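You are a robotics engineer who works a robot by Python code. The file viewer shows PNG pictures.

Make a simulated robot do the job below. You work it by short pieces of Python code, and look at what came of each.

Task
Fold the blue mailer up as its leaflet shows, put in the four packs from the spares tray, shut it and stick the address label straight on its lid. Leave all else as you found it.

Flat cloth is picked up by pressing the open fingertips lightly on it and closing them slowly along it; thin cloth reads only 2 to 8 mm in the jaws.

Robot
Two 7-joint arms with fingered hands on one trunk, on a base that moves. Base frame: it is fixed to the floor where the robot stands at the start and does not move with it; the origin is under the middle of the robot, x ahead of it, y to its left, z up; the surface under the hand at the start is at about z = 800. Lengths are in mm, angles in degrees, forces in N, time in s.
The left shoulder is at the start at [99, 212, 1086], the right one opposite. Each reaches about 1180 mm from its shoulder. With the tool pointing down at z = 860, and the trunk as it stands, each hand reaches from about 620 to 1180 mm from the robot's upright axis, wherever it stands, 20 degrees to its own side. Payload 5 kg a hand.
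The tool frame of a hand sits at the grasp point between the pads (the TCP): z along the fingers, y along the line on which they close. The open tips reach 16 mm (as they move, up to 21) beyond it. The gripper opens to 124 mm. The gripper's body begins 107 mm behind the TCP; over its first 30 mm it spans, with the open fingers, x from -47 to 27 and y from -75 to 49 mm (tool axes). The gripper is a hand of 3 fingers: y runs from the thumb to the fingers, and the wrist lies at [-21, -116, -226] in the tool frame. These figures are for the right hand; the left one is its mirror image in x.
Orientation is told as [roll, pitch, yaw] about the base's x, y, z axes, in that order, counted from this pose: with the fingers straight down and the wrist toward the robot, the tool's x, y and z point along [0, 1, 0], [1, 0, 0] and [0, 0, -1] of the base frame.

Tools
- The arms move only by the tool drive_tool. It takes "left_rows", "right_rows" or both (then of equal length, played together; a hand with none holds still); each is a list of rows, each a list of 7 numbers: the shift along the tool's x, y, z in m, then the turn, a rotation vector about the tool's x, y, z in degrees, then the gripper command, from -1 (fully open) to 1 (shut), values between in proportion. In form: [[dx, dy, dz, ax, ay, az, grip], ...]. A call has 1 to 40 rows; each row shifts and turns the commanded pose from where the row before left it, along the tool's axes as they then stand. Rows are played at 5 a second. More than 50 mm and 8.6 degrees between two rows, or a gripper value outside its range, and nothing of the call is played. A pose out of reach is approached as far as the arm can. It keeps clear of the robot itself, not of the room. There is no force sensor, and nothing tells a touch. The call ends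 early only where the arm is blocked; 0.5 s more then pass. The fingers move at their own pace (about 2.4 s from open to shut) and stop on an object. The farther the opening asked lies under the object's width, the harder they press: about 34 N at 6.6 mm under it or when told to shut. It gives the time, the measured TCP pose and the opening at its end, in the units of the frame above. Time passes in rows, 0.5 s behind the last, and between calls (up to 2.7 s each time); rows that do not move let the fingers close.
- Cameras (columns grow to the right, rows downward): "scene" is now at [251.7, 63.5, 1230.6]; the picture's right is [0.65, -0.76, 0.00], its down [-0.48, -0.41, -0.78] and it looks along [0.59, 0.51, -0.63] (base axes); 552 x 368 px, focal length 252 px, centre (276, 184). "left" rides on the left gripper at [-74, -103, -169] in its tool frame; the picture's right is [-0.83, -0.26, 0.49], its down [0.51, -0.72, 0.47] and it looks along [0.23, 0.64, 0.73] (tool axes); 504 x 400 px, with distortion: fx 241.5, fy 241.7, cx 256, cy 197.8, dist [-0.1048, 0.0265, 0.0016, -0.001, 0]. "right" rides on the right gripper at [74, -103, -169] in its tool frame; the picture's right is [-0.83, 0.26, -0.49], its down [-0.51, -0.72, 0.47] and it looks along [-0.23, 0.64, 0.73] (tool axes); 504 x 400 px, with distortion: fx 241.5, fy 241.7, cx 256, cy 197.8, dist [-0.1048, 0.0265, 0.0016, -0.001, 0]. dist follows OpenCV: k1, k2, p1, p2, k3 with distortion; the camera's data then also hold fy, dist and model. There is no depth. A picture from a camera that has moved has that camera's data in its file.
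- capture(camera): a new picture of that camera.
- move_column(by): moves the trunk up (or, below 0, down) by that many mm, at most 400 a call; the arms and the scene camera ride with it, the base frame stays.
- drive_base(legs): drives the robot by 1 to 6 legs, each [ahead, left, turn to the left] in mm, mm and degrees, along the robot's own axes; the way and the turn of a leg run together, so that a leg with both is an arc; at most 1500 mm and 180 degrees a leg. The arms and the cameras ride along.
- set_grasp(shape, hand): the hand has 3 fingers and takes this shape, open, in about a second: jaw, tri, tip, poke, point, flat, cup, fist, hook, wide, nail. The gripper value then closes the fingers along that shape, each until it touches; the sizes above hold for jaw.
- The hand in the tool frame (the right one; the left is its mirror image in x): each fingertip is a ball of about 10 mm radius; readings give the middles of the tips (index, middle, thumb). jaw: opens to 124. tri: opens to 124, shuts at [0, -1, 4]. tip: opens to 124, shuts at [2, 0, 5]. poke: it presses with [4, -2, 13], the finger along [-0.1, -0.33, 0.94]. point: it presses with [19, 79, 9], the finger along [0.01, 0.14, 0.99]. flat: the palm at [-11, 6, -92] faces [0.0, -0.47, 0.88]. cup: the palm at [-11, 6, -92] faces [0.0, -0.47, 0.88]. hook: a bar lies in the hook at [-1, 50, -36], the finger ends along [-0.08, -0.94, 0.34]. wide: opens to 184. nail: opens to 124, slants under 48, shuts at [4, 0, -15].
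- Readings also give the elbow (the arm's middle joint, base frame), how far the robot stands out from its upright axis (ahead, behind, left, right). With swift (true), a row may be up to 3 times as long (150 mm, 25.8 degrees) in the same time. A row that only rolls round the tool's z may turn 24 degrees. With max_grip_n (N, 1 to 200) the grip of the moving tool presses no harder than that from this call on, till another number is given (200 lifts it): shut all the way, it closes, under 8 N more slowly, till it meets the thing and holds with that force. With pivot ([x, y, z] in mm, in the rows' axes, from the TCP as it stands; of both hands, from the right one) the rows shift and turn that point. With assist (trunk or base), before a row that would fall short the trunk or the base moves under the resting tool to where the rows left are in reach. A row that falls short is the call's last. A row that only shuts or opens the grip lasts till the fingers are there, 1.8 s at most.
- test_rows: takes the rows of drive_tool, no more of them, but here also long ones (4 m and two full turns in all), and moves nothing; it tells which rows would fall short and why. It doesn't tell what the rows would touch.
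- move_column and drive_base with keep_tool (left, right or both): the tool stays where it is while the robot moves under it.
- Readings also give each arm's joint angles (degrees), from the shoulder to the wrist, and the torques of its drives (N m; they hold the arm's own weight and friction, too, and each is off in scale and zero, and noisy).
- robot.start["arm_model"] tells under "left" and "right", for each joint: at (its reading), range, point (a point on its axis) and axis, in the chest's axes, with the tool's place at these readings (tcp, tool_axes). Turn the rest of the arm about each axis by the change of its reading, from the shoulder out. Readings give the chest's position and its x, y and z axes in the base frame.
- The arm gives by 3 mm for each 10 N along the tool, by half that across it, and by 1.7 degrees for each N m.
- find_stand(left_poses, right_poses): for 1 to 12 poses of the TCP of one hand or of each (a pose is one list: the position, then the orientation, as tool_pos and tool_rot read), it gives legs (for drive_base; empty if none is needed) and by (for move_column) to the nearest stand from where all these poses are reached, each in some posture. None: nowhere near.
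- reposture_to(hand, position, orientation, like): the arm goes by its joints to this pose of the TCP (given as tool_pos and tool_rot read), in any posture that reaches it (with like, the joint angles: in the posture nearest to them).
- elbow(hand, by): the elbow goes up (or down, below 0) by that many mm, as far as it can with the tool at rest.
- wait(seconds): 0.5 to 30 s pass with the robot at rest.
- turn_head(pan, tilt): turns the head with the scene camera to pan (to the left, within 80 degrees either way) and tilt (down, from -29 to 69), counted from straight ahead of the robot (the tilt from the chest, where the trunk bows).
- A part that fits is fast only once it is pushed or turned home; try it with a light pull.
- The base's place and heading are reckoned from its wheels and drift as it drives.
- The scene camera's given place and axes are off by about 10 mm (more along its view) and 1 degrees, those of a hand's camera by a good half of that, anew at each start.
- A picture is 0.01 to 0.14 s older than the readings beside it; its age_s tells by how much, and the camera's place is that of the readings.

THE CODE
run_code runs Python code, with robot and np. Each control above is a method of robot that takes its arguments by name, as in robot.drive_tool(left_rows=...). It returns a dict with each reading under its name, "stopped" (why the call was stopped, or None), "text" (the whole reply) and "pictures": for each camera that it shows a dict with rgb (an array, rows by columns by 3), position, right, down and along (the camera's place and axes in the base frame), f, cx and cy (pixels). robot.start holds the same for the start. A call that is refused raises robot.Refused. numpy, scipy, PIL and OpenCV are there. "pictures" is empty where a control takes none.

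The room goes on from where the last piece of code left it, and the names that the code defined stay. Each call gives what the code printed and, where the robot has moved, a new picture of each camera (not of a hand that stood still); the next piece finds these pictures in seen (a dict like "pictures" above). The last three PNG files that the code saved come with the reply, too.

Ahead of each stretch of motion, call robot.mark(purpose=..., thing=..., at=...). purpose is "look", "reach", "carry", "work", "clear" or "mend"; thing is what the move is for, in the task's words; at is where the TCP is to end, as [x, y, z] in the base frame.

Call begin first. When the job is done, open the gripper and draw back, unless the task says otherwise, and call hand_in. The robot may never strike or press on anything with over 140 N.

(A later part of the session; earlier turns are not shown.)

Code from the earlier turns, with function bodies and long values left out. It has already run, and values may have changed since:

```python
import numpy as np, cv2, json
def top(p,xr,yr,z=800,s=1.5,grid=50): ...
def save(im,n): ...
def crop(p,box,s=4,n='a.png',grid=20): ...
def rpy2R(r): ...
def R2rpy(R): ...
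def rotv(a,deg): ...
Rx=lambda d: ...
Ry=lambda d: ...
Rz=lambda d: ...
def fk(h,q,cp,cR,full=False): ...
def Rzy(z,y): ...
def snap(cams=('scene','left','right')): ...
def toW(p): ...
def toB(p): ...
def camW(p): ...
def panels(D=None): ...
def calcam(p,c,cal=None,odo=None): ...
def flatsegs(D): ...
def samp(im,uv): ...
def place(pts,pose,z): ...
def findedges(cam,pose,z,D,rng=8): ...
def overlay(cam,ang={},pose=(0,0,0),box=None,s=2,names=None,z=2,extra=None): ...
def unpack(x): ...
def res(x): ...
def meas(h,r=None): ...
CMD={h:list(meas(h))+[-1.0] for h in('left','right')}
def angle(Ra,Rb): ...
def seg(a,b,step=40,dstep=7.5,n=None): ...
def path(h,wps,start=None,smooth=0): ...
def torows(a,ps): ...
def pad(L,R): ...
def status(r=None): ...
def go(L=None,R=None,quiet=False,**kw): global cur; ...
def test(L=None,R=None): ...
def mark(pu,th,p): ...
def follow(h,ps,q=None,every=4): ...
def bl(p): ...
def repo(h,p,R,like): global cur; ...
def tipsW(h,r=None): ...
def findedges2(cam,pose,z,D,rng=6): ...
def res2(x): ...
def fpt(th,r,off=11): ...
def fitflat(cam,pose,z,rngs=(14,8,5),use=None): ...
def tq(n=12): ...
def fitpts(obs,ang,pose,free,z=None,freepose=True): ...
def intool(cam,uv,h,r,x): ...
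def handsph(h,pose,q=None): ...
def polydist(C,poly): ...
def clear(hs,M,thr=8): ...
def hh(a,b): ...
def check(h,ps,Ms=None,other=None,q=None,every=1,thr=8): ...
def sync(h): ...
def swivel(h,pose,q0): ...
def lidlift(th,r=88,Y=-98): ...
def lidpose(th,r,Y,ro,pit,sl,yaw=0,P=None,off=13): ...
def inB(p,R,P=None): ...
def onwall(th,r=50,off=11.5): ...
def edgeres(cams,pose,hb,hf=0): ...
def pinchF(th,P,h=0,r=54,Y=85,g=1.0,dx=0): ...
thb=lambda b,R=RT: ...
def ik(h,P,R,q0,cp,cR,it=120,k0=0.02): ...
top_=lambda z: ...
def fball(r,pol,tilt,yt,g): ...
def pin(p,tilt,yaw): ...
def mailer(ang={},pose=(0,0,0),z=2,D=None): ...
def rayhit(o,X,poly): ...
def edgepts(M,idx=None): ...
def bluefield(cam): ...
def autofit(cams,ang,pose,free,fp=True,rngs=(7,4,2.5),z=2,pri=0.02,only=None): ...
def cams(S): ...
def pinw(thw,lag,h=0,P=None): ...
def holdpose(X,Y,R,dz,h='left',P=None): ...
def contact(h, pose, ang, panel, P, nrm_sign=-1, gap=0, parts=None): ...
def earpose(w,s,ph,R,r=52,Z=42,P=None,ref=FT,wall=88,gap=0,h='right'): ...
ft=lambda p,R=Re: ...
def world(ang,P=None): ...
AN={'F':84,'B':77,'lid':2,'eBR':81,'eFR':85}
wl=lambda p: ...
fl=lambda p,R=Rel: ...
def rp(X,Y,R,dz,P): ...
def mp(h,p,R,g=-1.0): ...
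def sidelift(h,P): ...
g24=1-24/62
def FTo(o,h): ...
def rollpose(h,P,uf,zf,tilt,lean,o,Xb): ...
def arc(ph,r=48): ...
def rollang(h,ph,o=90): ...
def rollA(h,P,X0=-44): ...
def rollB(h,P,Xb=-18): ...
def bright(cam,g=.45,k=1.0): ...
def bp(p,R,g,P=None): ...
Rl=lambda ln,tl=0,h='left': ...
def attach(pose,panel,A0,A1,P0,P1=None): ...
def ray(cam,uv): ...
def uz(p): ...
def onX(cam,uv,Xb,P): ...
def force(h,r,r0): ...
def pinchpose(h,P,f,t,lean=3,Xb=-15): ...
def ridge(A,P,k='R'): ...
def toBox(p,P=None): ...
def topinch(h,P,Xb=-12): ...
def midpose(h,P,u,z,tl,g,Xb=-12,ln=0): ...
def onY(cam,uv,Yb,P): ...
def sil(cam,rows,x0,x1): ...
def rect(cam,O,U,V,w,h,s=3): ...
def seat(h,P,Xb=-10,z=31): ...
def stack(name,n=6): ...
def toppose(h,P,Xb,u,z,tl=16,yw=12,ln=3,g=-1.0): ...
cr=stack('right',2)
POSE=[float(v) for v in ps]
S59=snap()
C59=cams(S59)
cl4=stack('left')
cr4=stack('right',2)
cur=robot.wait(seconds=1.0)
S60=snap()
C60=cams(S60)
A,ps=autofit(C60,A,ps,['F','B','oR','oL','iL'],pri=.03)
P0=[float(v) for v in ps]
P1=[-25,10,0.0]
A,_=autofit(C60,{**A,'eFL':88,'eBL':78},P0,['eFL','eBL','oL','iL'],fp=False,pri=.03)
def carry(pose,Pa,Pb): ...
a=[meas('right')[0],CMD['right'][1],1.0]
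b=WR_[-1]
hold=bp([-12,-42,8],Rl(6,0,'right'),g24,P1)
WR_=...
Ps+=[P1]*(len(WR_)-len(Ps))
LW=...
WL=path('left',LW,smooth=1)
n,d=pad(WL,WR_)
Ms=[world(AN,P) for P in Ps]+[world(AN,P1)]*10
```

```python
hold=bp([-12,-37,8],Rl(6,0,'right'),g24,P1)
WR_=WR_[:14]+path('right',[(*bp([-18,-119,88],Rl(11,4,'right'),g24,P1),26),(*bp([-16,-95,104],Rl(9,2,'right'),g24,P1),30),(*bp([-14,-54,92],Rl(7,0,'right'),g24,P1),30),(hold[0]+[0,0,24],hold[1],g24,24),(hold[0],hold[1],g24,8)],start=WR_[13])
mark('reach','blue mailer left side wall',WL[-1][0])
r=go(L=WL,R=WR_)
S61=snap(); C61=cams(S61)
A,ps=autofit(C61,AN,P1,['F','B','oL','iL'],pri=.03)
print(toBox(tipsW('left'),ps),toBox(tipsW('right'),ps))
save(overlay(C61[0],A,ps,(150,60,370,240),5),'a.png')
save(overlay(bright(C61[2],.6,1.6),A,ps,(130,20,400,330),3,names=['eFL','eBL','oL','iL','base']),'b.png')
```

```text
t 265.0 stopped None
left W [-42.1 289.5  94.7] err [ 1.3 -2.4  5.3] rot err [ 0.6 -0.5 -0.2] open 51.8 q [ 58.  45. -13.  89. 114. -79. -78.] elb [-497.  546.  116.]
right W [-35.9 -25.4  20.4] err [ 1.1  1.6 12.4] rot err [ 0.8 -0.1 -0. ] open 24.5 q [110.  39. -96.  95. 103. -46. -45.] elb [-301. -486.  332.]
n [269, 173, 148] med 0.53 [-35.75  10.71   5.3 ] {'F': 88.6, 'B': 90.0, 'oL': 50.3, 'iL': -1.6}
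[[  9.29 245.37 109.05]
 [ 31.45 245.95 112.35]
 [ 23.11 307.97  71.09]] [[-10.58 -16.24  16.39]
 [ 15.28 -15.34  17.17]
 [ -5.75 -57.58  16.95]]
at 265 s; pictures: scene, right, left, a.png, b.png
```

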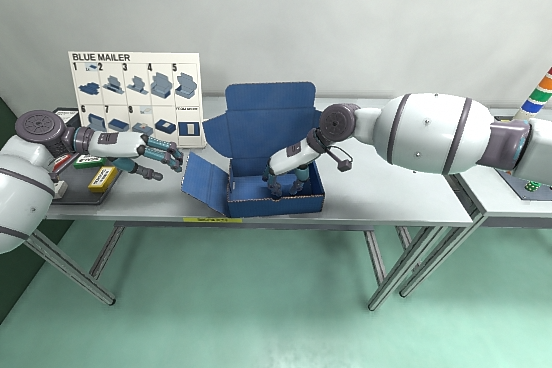

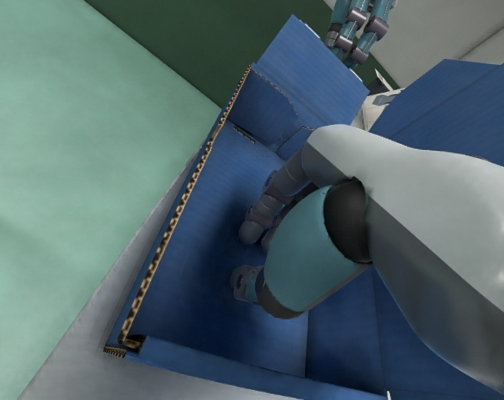

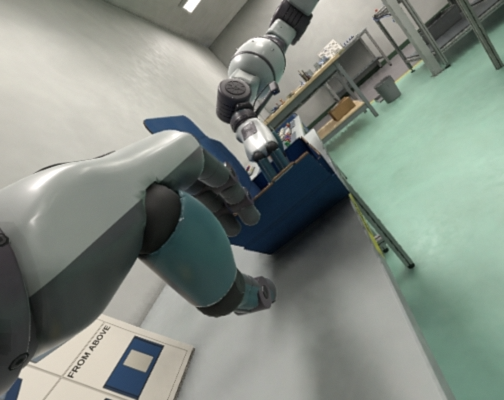

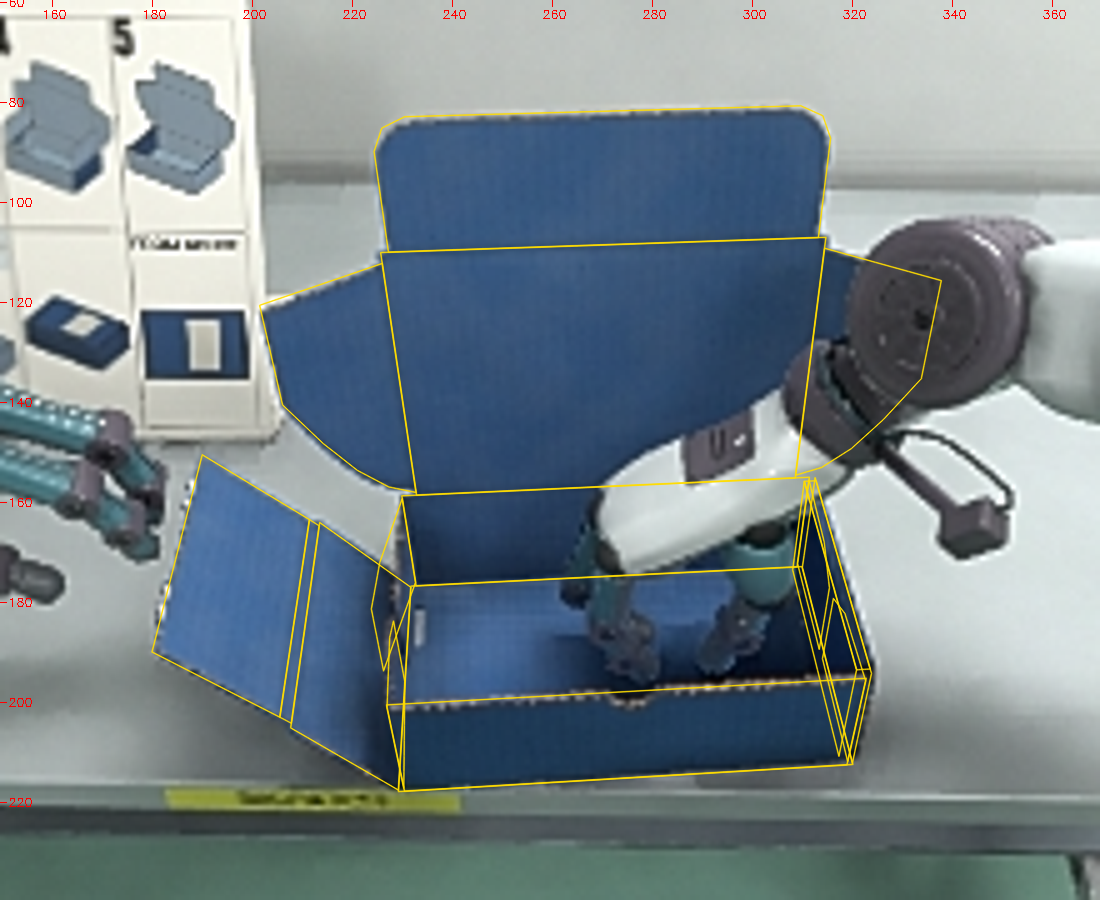

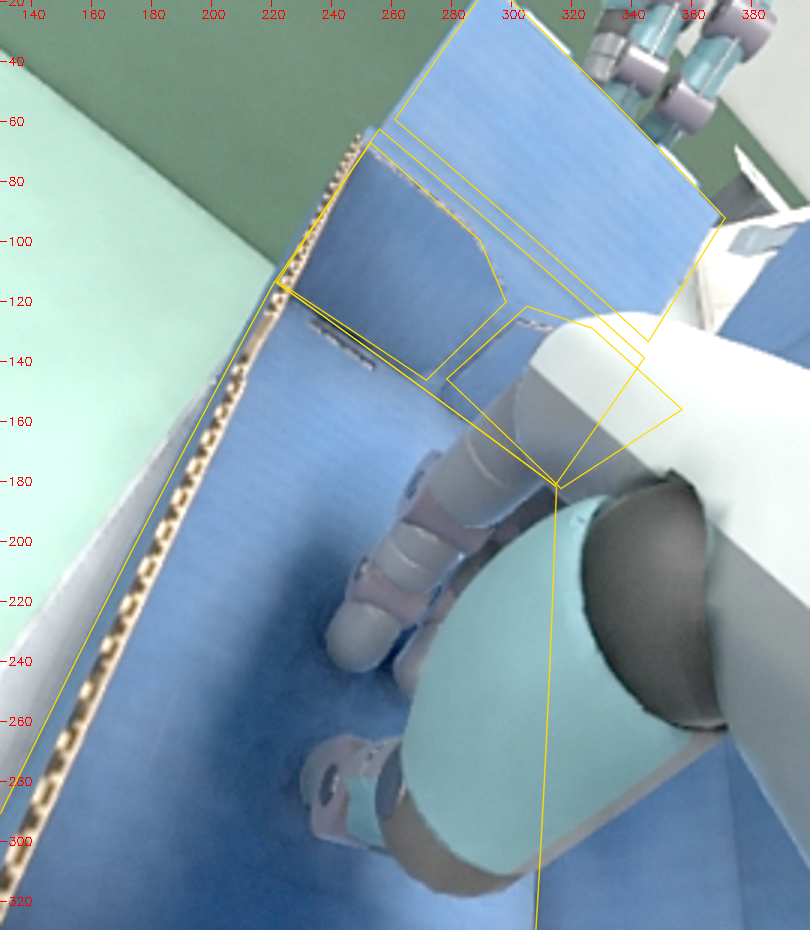

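```python
POSE=[float(v) for v in ps]; AN.update(F=88.6,B=90,eBL=89,oL=50.3,iL=-1,sL=-1); print(sync('left'),sync('right')); r61=cur
Xl=-34
WL=[rollpose('left',POSE,-118,106,33,12,54,2),rollpose('left',POSE,-114,104,33,12,54,-16)]; Ms=[world(AN)]*2
for th,Xb in [(53,-28),(60,-33),(67,Xl),(74,Xl),(81,Xl),(87,Xl)]:
    A1=dict(AN); A1.update(oL=th,sL=(th-50)/8,iL=(th-50)/8); t=np.radians(th)
    b=contact('left',rollpose('left',POSE,-115*np.cos(t),103+(th-50)*.25,33,13,54,Xb),A1,'iL',POSE,gap=-2)
    WL.append(b); Ms.append(world(A1))
for ph,rr,tl,o in [(15,31,33,49),(30,32,33,44),(45,33,33,38),(60,34,32,38),(75,35,29,38)]:
    WL.append(rollpose('left',POSE,*arc(ph,rr),tl,13,o,Xl)); Ms.append(world(rollang('left',ph)))
othR=handsph('right',[*meas('right'),g24],cur['right_joint angles'])
for b in WL:
    C,r_,N=handsph('left',b); print(toBox(C[N=='idx'][0]).round(0),end=' ')
print(); check('left',WL,Ms,othR); test(L=WL)
for ph in (90,105,120,135): print(ph,clear(othR,{'iL':world(rollang('left',ph))['iL']},40))
```

```text
[-0.07 -1.1   3.36] [ 0.3  -0.17 -0.01]
[-10. 240. 104.] [-28. 236. 102.] [-40. 219.  81.] [-45. 202.  91.] [-46. 183.  99.] [-46. 164. 105.] [-46. 146. 108.] [-46. 133. 110.] [-46. 124. 112.] [-46. 114. 112.] [-45. 104. 110.] [-45.  94. 105.] [-45.  87.  97.] 
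0 [ 59.  60. -31.  96. 129. -59. -83.]  35  | hands idx/mid:209
1 [ 57.  62. -30.  99. 130. -57. -83.]  34 iL/idx:4 iL/mid:6 | hands mid/mid:207
2 [ 55.  63. -32. 101. 130. -52. -85.]  34 iL/idx:1 iL/mid:-2 | hands mid/mid:189
3 [ 56.  62. -33. 103. 128. -51. -82.]  36 iL/idx:2 iL/mid:-2 | hands mid/mid:174
4 [ 58.  62. -34. 105. 127. -49. -79.]  37 iL/idx:1 iL/mid:-2 | hands idx/idx:157
5 [ 60.  61. -37. 106. 125. -48. -77.]  38 iL/idx:-1 iL/mid:-2 | hands idx/idx:139
6 [ 62.  61. -39. 107. 124. -46. -75.]  37 iL/idx:-2 iL/mid:-2 | hands idx/idx:122
7 [ 64.  60. -40. 108. 123. -45. -74.]  36 iL/idx:-2 iL/mid:0 | hands idx/idx:110
8 [ 65.  59. -42. 108. 122. -44. -72.]  36 iL/idx:-2 iL/mid:1 | hands mid/idx:101
9 [ 66.  59. -43. 108. 120. -43. -71.]  36 iL/idx:-3 iL/mid:1 | hands mid/idx:91
10 [ 68.  58. -45. 109. 119. -42. -70.]  35 iL/idx:-3 iL/mid:2 | hands mid/idx:80
11 [ 69.  58. -47. 109. 117. -41. -68.]  35 iL/idx:-4 iL/mid:2 | hands mid/idx:70
12 [ 70.  57. -48. 109. 112. -42. -63.]  35 eFL/thb:6 oL/thb:4 sL/thb:4 iL/idx:-4 iL/mid:2 | hands mid/idx:60
13 rows: every row is in reach
left fingertips at the last pose, as now bent (base frame): [[515.0, 169.0, 899.0], [534.0, 181.0, 904.0], [494.0, 233.0, 866.0]]
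90 iL/idx:26 iL/mid:23 table/idx:5
105 iL/idx:26 iL/mid:22 table/idx:5
120 iL/idx:36 iL/mid:34 table/idx:5
135 table/idx:5
at 265 s; pictures: scene
```

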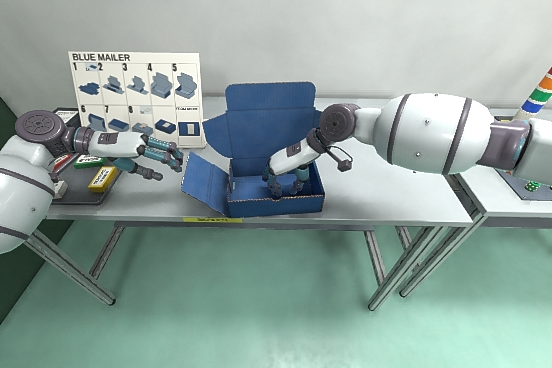

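```python
for k,(Y,z,Xb) in enumerate([(217,105,-29),(198,106,-33),(180,108,Xl),(162,110,Xl),(146,111,Xl)]): WL[2+k]=rollpose('left',POSE,123.1-Y,z,33,13,54,Xb)
mark('work','blue mailer left side wall',WL[-1][0])
r=go(L=WL)
S62=snap(); C62=cams(S62)
A,ps=autofit(C62,rollang('left',75),POSE,['F','B','oL','sL','iL'],pri=.03)
print(toBox(tipsW('left'),ps))
save(overlay(C62[0],A,ps,(190,110,350,230),7,extra=tipsW('left')),'a.png')
crop(bright(C62[1],.6,1.6),(130,120,400,340),4,'b.png')
crop(bright(C62[2],.5,2.2),(200,10,400,200),5,'c.png')
```

```text
t 268.2 stopped None
left W [-86.6 120.7  89.6] err [-1.9 -0.8  0.3] rot err [ 0.4 -0.6 -0.1] open 38.8 q [ 54.  42. -22. 110.  95. -61. -58.] elb [-503.  523.   79.]
right W [-36.5 -26.9  19.4] err [ 0.2  0.3 11.4] rot err [0.8 0.  0.1] open 23.7 q [110.  40. -95.  95. 103. -46. -46.] elb [-304. -487.  329.]
n [214, 149, 153] med 0.5 [-36.41   9.21   5.67] {'F': 88.4, 'B': 90.6, 'oL': 89.5, 'sL': 60.7, 'iL': 15.3}
[[-47.19  81.26  99.28]
 [-24.17  90.84 102.35]
 [-36.9  139.98  71.23]]
at 268 s; pictures: scene, left, a.png, b.png, c.png
```

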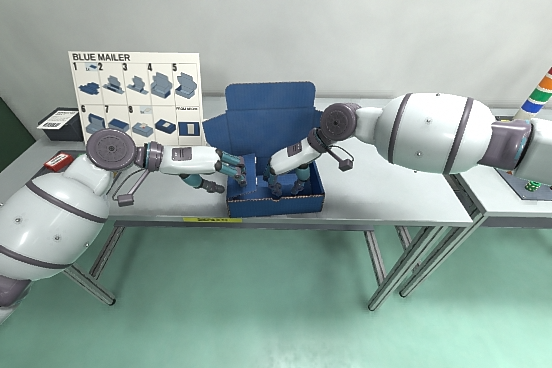

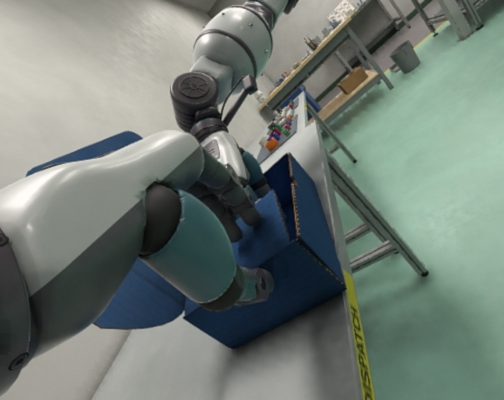

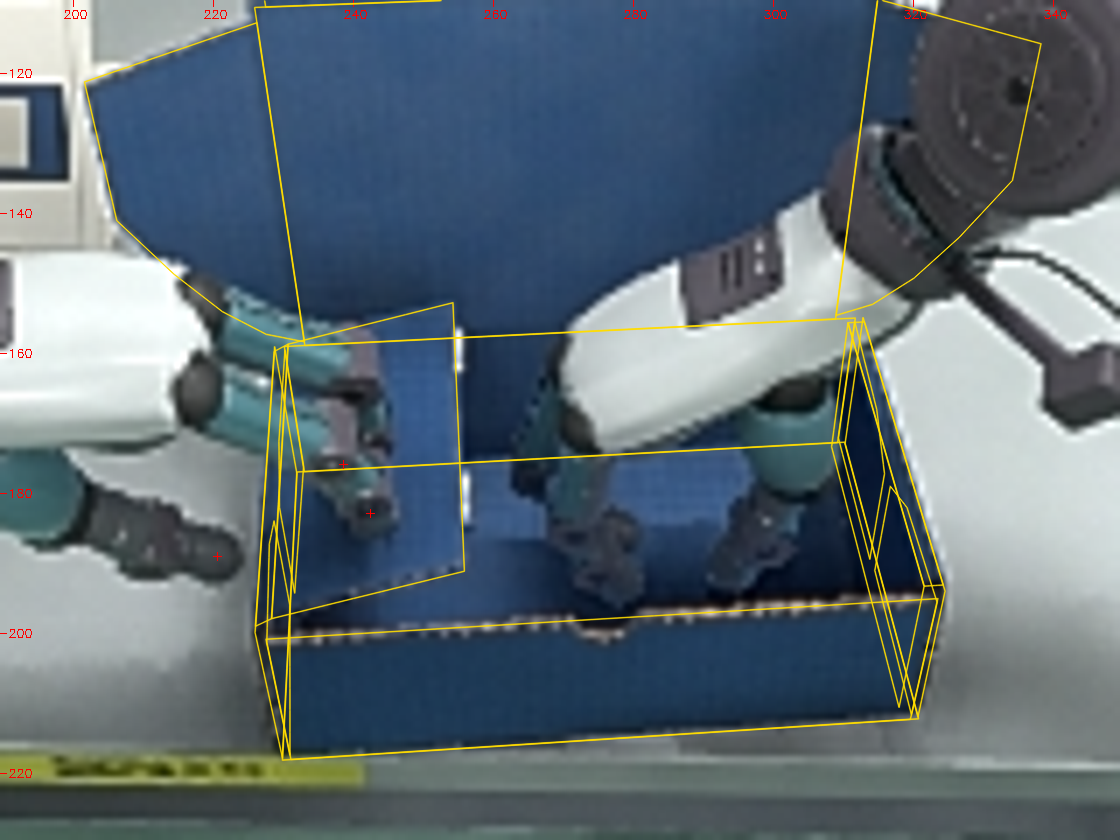

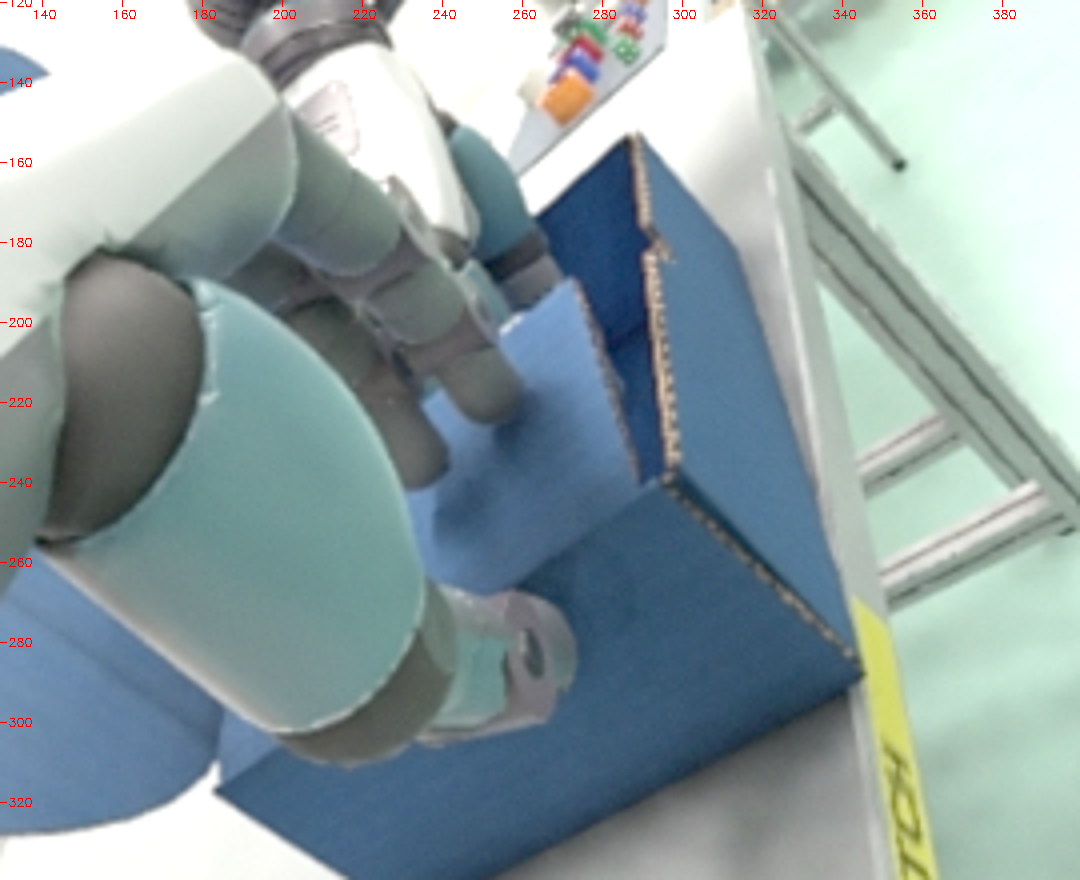

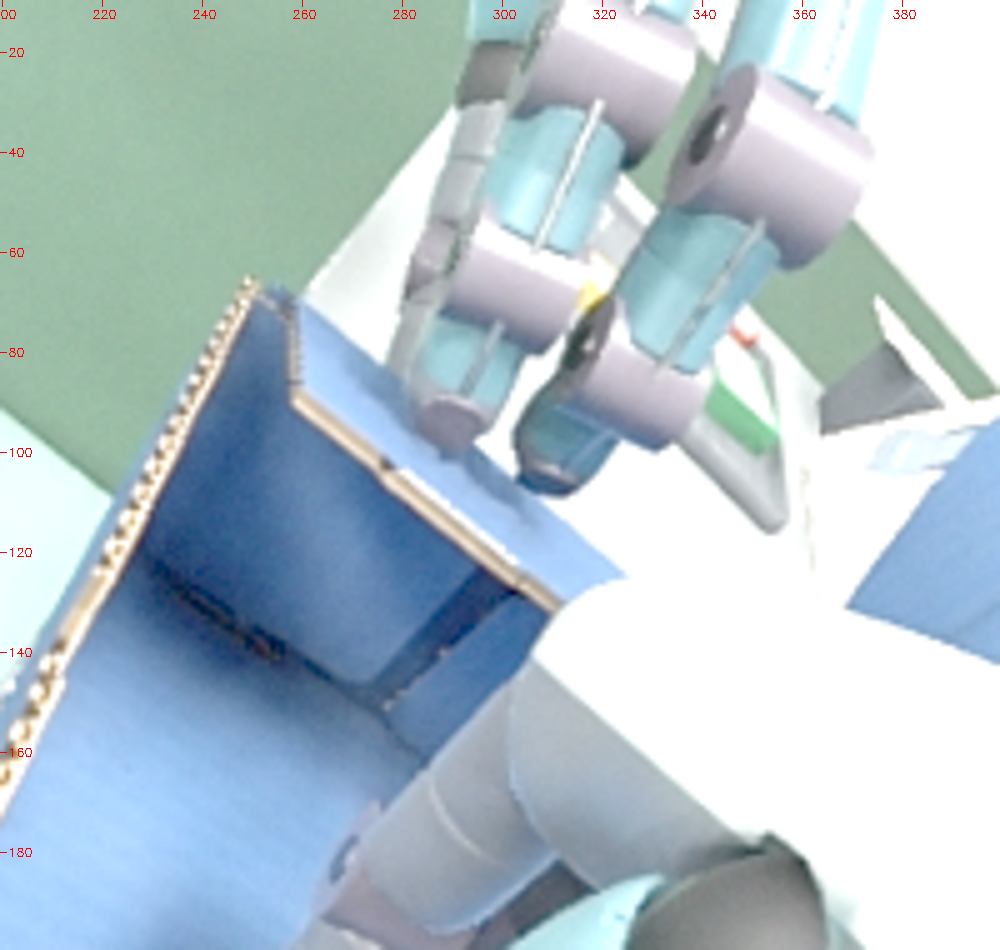

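```python
POSE=[float(v) for v in ps]
WL=[rollpose('left',POSE,u,z,tl,13,o,Xl) for u,z,tl,o in [(39,94,27,38),(42,87,24,38),(45,77,19,38),(46,66,13,38),(45,55,8,38),(43,44,6,38),(41,35,6,33)]]
check('left',WL,None,othR)
mark('work','blue mailer left inner wall',WL[-1][0])
r=go(L=WL)
S63=snap(); C63=cams(S63)
A,ps=autofit(C63,{**rollang('left',150),'sL':90,'iL':60},POSE,['F','B','oL','sL','iL'],pri=.03)
print(toBox(tipsW('left'),ps),r['left_fingertips'])
save(overlay(C63[0],A,ps,(190,110,350,230),7,extra=tipsW('left')),'a.png')
crop(bright(C63[1],.6,1.6),(130,120,400,340),4,'b.png')
crop(bright(C63[2],.5,2.2),(200,10,400,200),5,'c.png')
```

```text
0 [ 70.  56. -48. 110. 107. -43. -60.]  34  | hands mid/idx:53
1 [ 72.  56. -50. 110. 103. -44. -56.]  34  | hands mid/idx:48
2 [ 74.  54. -51. 111.  96. -47. -51.]  33  | hands mid/idx:42
3 [ 76.  53. -52. 111.  89. -52. -45.]  33  | hands mid/idx:35
4 [ 77.  51. -53. 112.  84. -56. -42.]  32  | hands mid/idx:31
5 [ 78.  51. -54. 111.  83. -57. -41.]  33  | hands mid/idx:30
6 [ 78.  51. -56. 111.  82. -56. -42.]  33  | hands mid/idx:29
t 270.2 stopped None
left W [-85.8 113.   36.5] err [-0.4 -0.5  0.4] rot err [ 0.3 -0.4 -0.1] open 35.2 q [ 64.  42. -36. 111.  75. -70. -44.] elb [-451.  517.  112.]
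right W [-36.1 -25.6  20.4] err [ 0.6  1.5 12.4] rot err [ 0.9 -0.1  0.1] open 23.6 q [110.  40. -95.  95. 103. -46. -46.] elb [-304. -487.  329.]
n [185, 108, 140] med 0.51 [-35.95   7.63   5.53] {'F': 88.6, 'B': 90.9, 'oL': 90.5, 'sL': 111.1, 'iL': 40.9}
[[-46.22  82.79  32.73]
 [-24.11  84.92  38.12]
 [-38.59 135.07  30.98]] [[-8.0, 26.4, 4.7], [14.8, 24.8, 4.4], [0.2, -25.8, 3.1]]
at 270 s; pictures: scene, left, a.png, b.png, c.png
```

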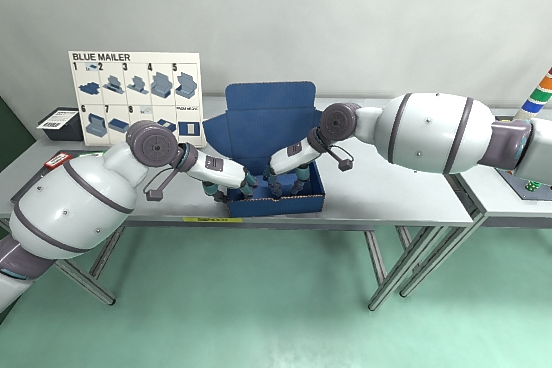

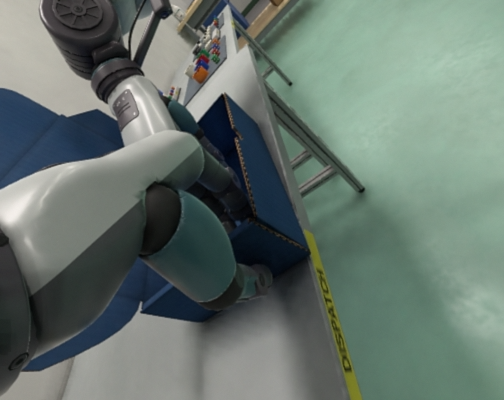

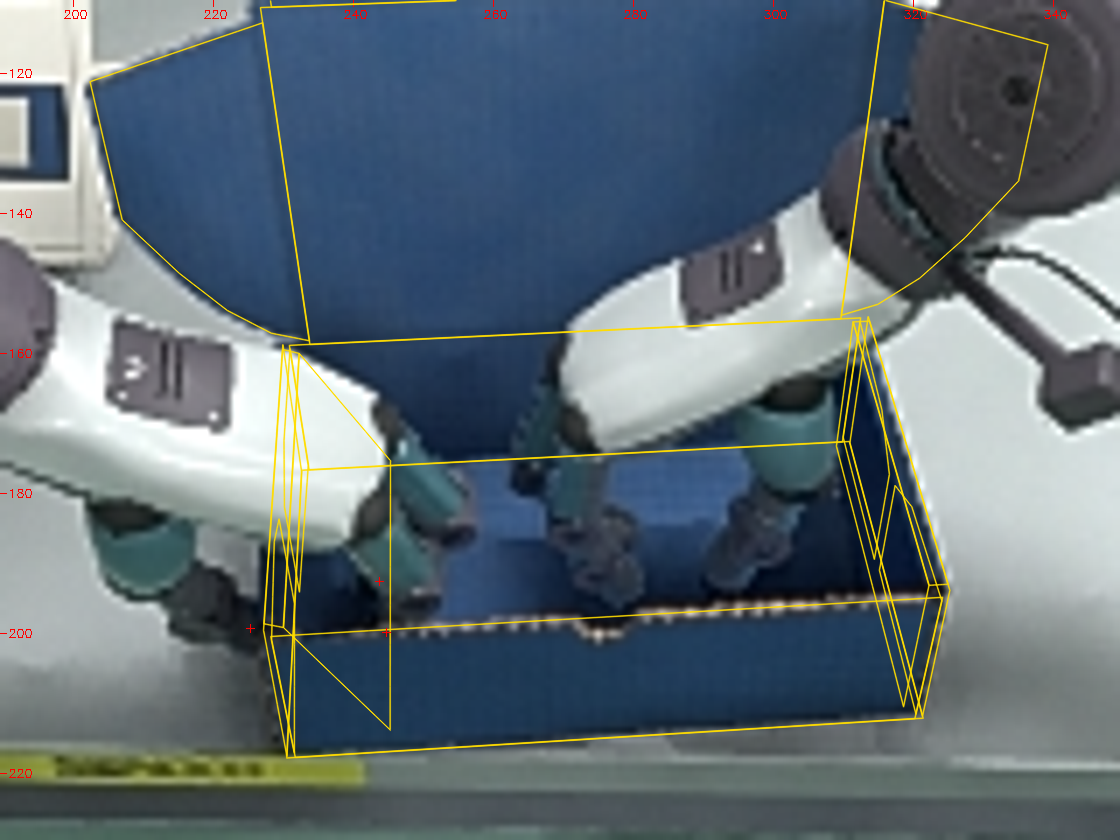

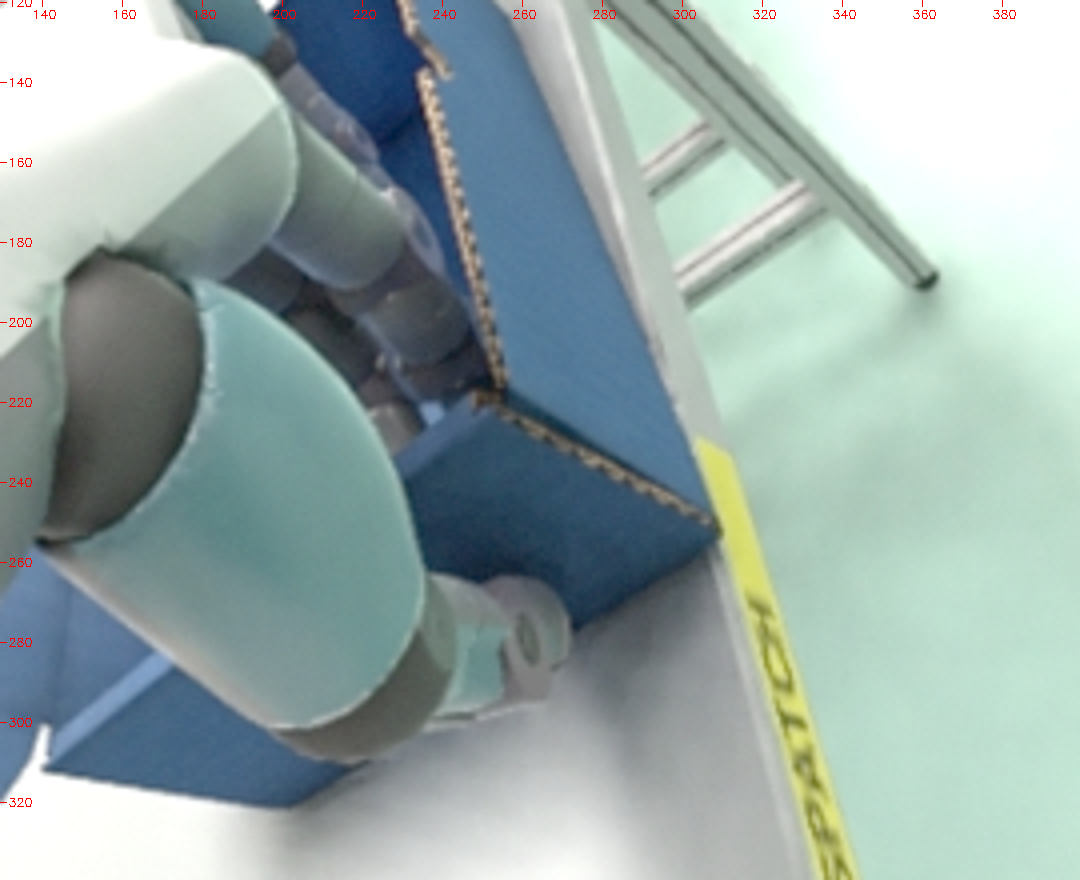

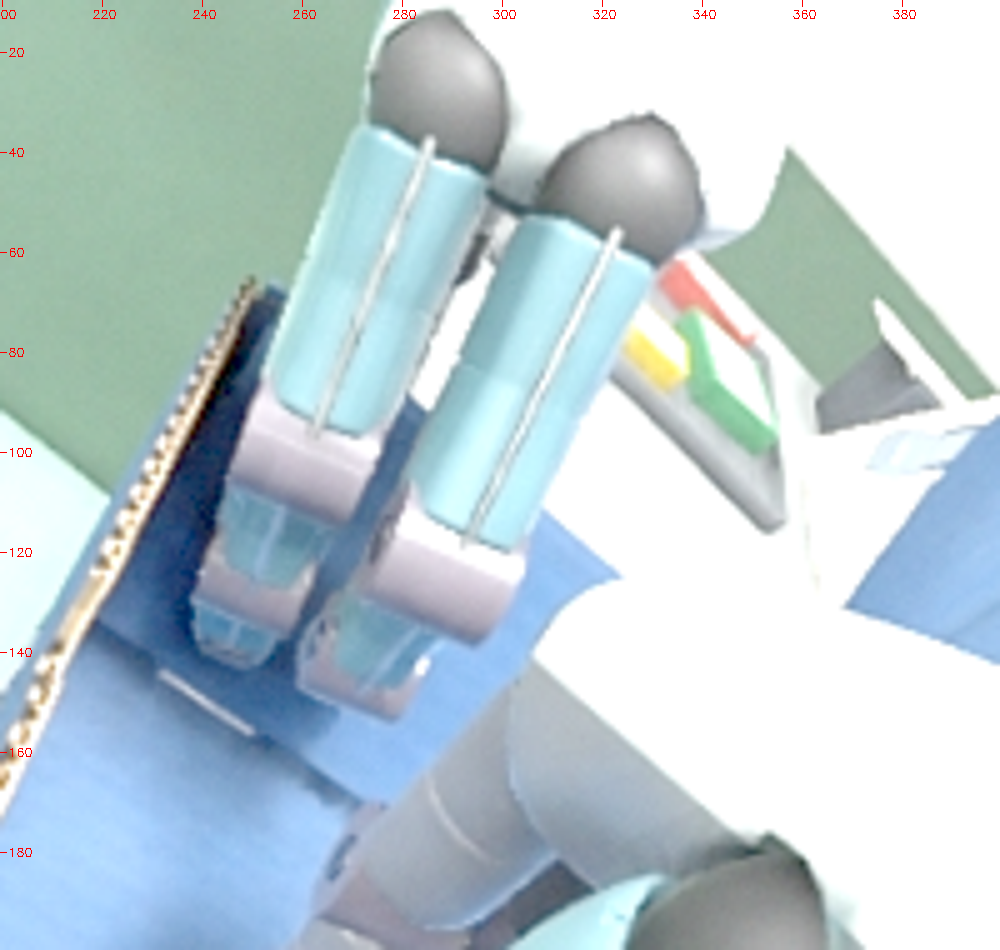

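```python
POSE=[float(v) for v in ps]
WL=[midpose('left',POSE,u,z,6,g,Xl,13) for u,z,g in [(11,30,1-25/62),(8,28,1-17/62),(5,27,1-9/62),(3.5,27,1.0)]+[(3.5,27,1.0)]*6]
mark('work','blue mailer left inner wall',WL[-1][0])
r=go(L=WL)
S64=snap(); C64=cams(S64)
A,ps=autofit(C64,{**rollang('left',180)},POSE,['F','B','oL'],pri=.03)
print(toBox(tipsW('left'),ps),r['left_fingertips'])
crop(bright(C64[0],.6,1.6),(200,140,280,225),10,'a.png')
crop(bright(C64[1],.6,1.6),(130,120,400,340),4,'b.png')
crop(bright(stack('right',3),.5,2.4),(210,50,340,190),7,'c.png')
```

```text
t 272.7 stopped None
left W [-85.3 121.   31.5] err [ 0.5 -2.4  0.6] rot err [ 0.2 -0.7 -0.1] open 25.3 q [ 64.  43. -35. 111.  76. -69. -46.] elb [-456.  521.  110.]
right W [-36.2 -25.9  20.4] err [ 0.5  1.2 12.4] rot err [ 0.9 -0.1 -0. ] open 23.3 q [110.  40. -95.  95. 103. -46. -46.] elb [-304. -487.  329.]
n [193, 113, 139] med 0.53 [-35.92   7.64   5.56] {'F': 89.1, 'B': 90.9, 'oL': 91.7}
[[-45.28  95.62  27.91]
 [-22.21  97.6   33.15]
 [-37.25 134.09  26.91]] [[-8.2, 21.5, 4.0], [15.5, 20.0, 4.2], [0.2, -16.9, 3.0]]
at 273 s; pictures: scene, left, a.png, b.png, c.png
```

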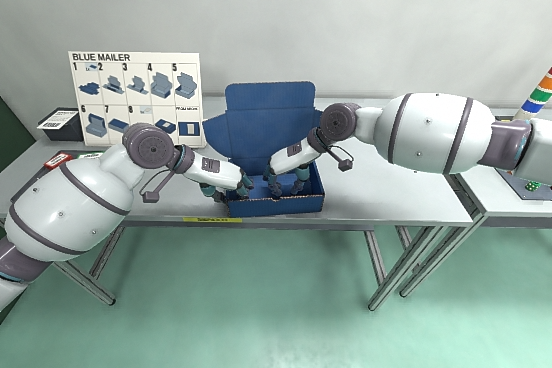

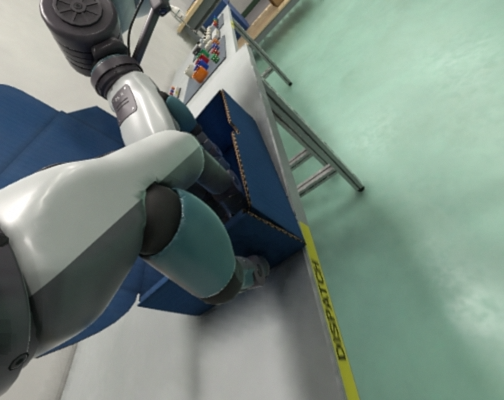

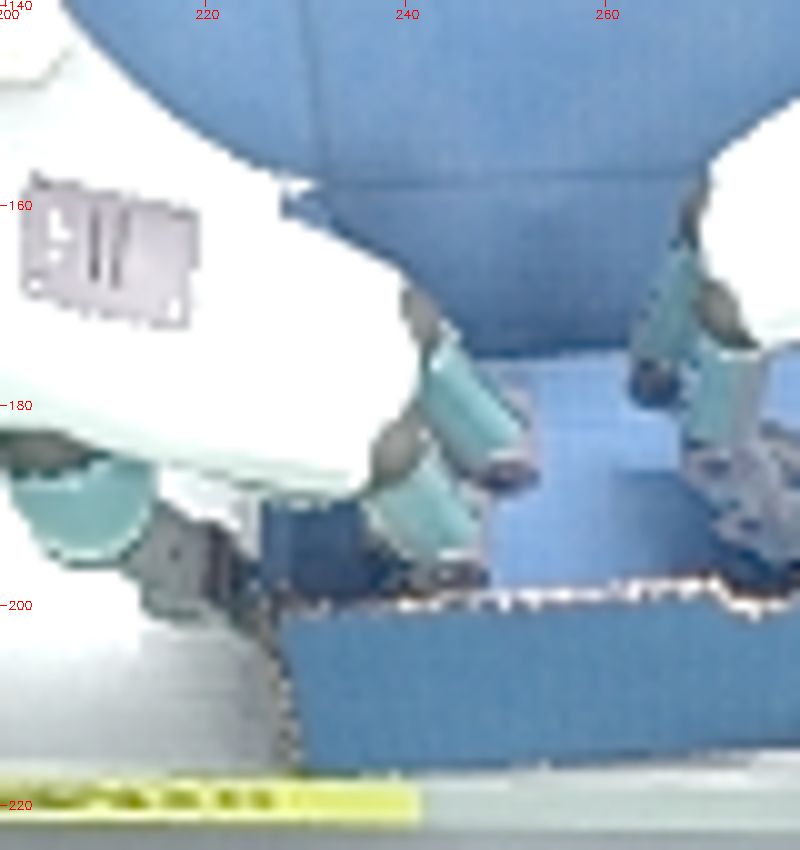

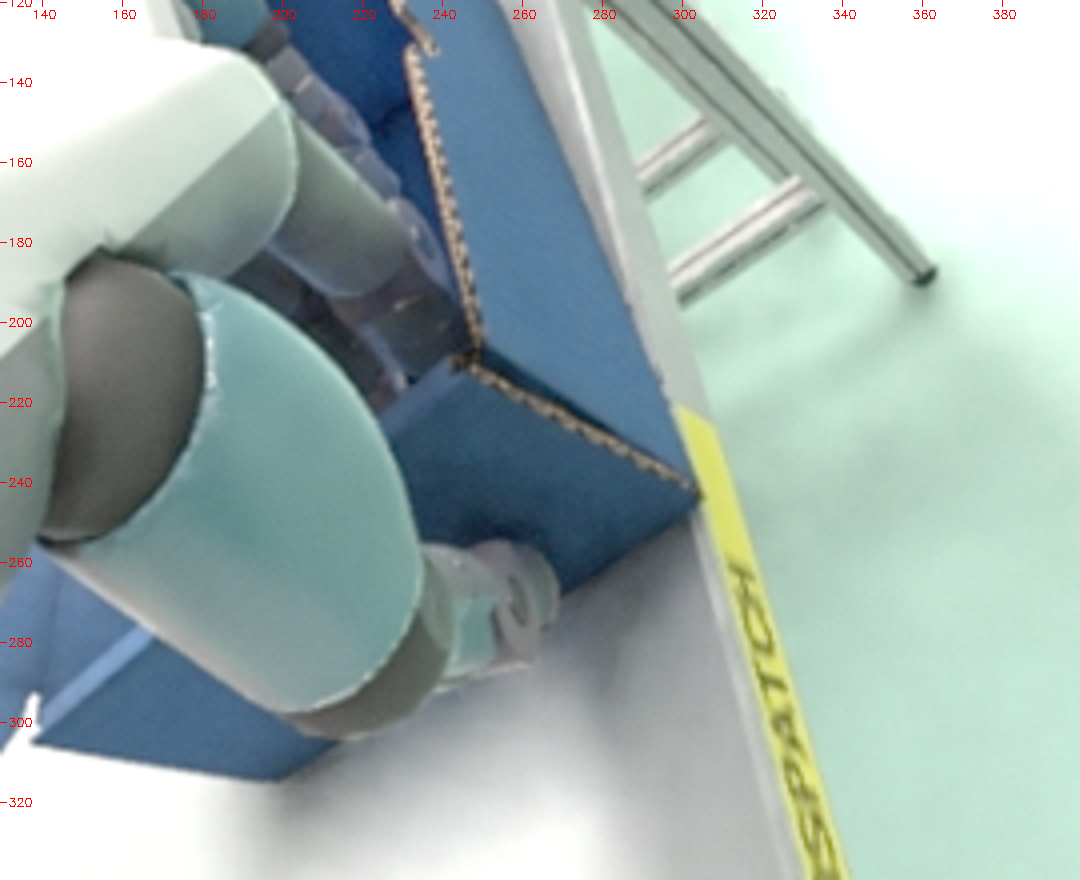

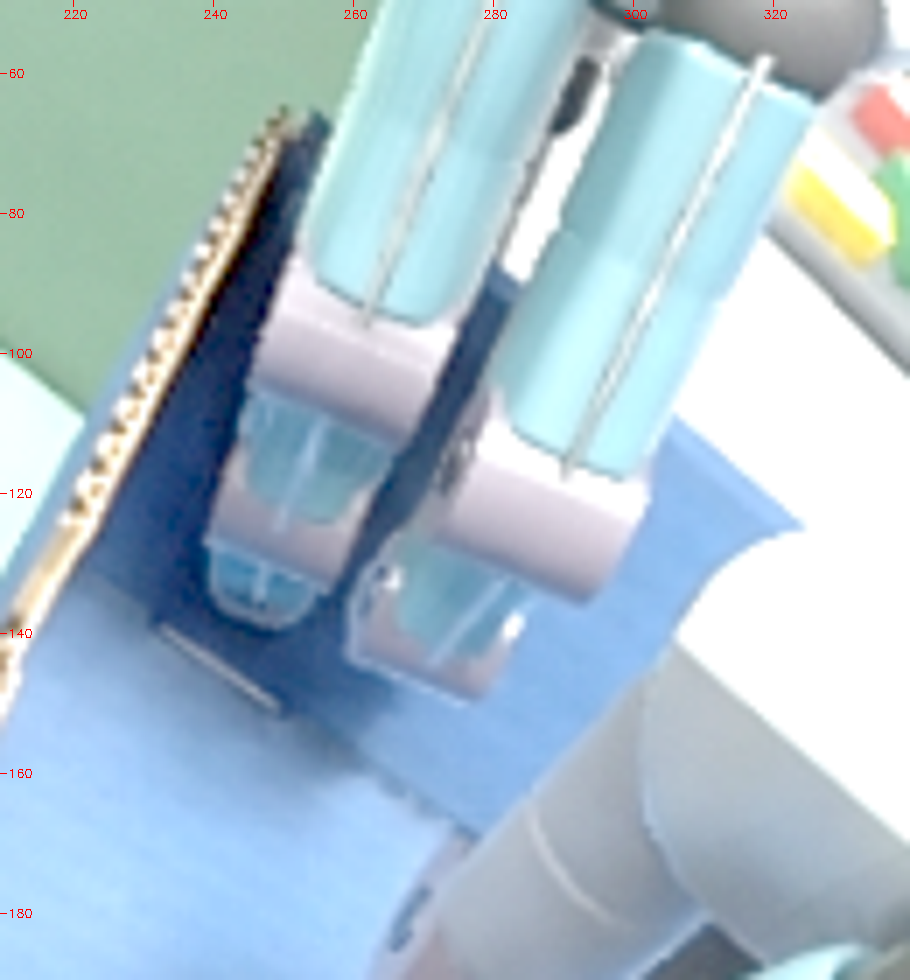

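```python
WL=[midpose('left',POSE,u,z,tl,1.0,Xl,13) for u,z,tl in [(4,28,10),(4,28.5,14),(3.5,29,18),(3,29,21)]+[(3,29,21)]*4]
mark('work','blue mailer left inner wall',WL[-1][0])
r=go(L=WL)
S65=snap(); C65=cams(S65)
A,ps=autofit(C65,{**rollang('left',180)},POSE,['F','B','oL'],pri=.03)
print(toBox(tipsW('left'),ps),r['left_fingertips'])
crop(bright(C65[1],.6,1.6),(130,120,400,340),4,'b.png')
crop(bright(stack('right',3),.5,2.4),(210,50,340,190),7,'c.png')
```

```text
t 274.5 stopped None
left W [-88.4 125.7  31.1] err [-2.5  0.9 -1.5] rot err [ 0.9 -0.4 -0.1] open 13.0 q [ 56.  43. -28. 109.  88. -61. -56.] elb [-502.  530.   90.]
right W [-36.  -25.6  20.2] err [ 0.8  1.6 12.2] rot err [ 0.5 -0.1 -0. ] open 24.4 q [110.  40. -96.  96. 103. -46. -45.] elb [-301. -488.  335.]
n [207, 110, 142] med 0.48 [-36.11   6.47   5.75] {'F': 88.5, 'B': 90.8, 'oL': 85.7}
[[-45.61 110.79  30.6 ]
 [-24.36 110.33  35.92]
 [-37.99 133.66  26.63]] [[-6.4, 12.2, 3.6], [15.4, 14.3, 3.8], [1.8, -10.7, 1.3]]
at 275 s; pictures: scene, left, b.png, c.png
```

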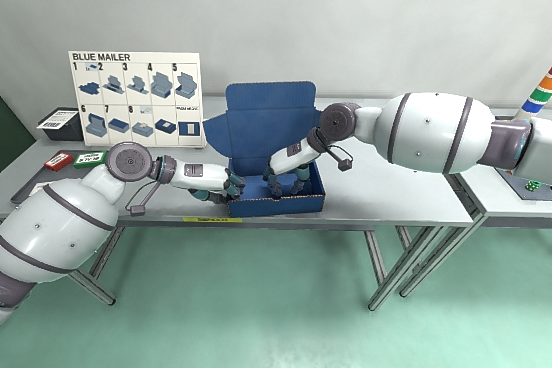

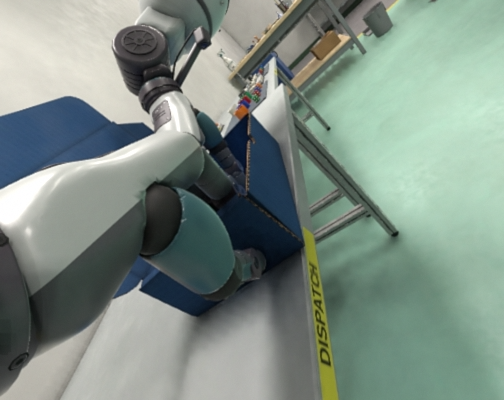

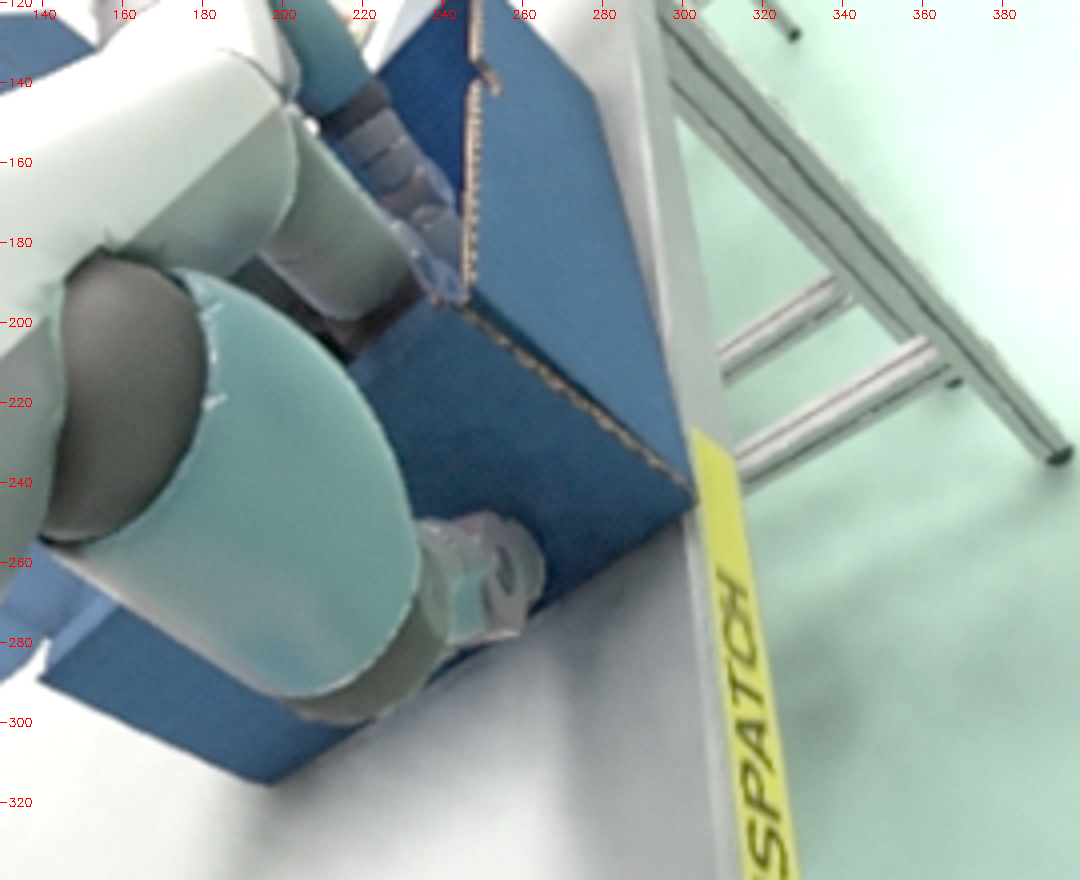

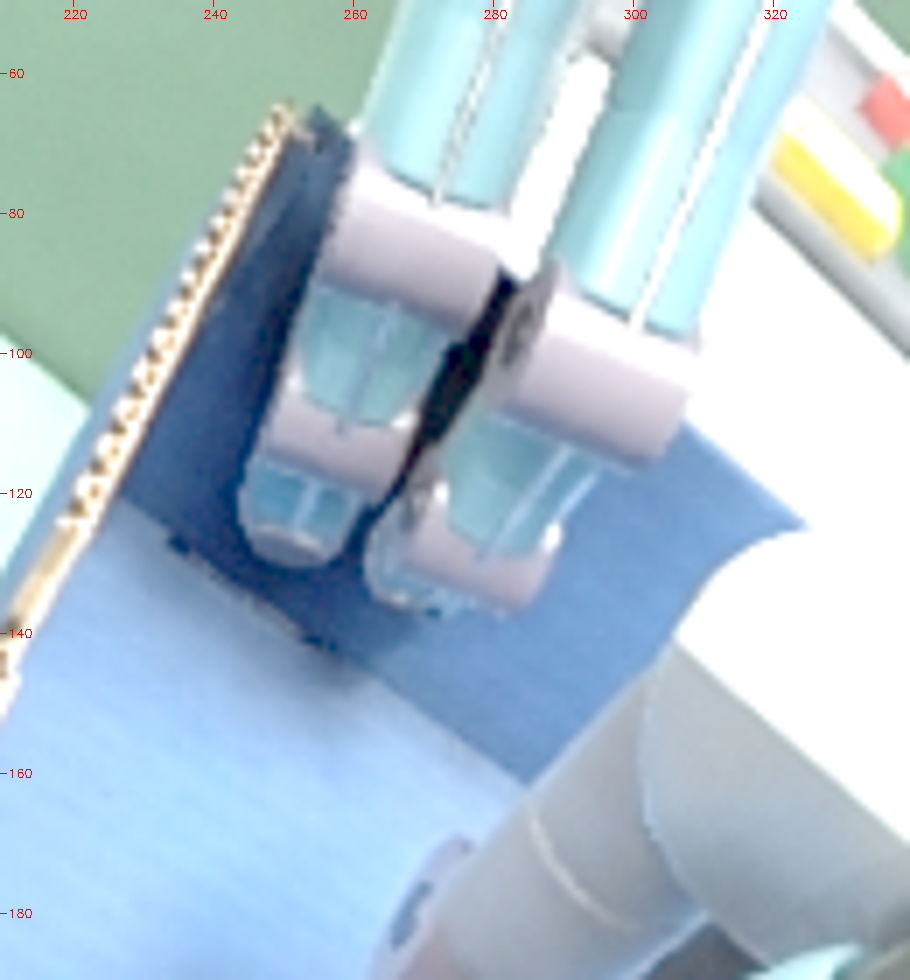

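```python
POSE=[float(v) for v in ps]
WL=[midpose('left',POSE,u,z,tl,1.0,Xl,13) for u,z,tl in [(3,28,16),(3.5,26,11),(4,24,6),(4,22,1),(4,21,-4),(4,21,-4)]]
mark('work','blue mailer left inner wall',WL[-1][0])
r=go(L=WL)
S66=snap(); C66=cams(S66)
A,ps=autofit(C66,{**rollang('left',180)},POSE,['F','B','oL'],pri=.03)
print(toBox(tipsW('left'),ps),r['left_fingertips'])
crop(bright(C66[1],.6,1.6),(130,120,400,340),4,'b.png')
crop(bright(stack('right',3),.5,2.4),(210,50,340,190),7,'c.png')
```

```text
t 275.9 stopped None
left W [-85.9 122.6  30.9] err [0.4 1.7 6. ] rot err [ 0.3 -0.9  0.1] open 13.0 q [ 69.  41. -41. 112.  68. -76. -40.] elb [-428.  510.  125.]
right W [-36.5 -25.8  20. ] err [ 0.2  1.3 12. ] rot err [0.7 0.  0.1] open 25.2 q [110.  40. -95.  95. 103. -46. -46.] elb [-304. -490.  331.]
n [187, 99, 129] med 0.5 [-33.8    6.95   6.24] {'F': 85.7, 'B': 91.2, 'oL': 89.2}
[[-47.9  111.04  26.52]
 [-25.04 110.08  33.58]
 [-40.04 134.57  30.37]] [[-9.2, 9.9, 1.5], [14.7, 10.2, 0.1], [-1.2, -13.9, 1.3]]
at 276 s; pictures: scene, left, b.png, c.png
```

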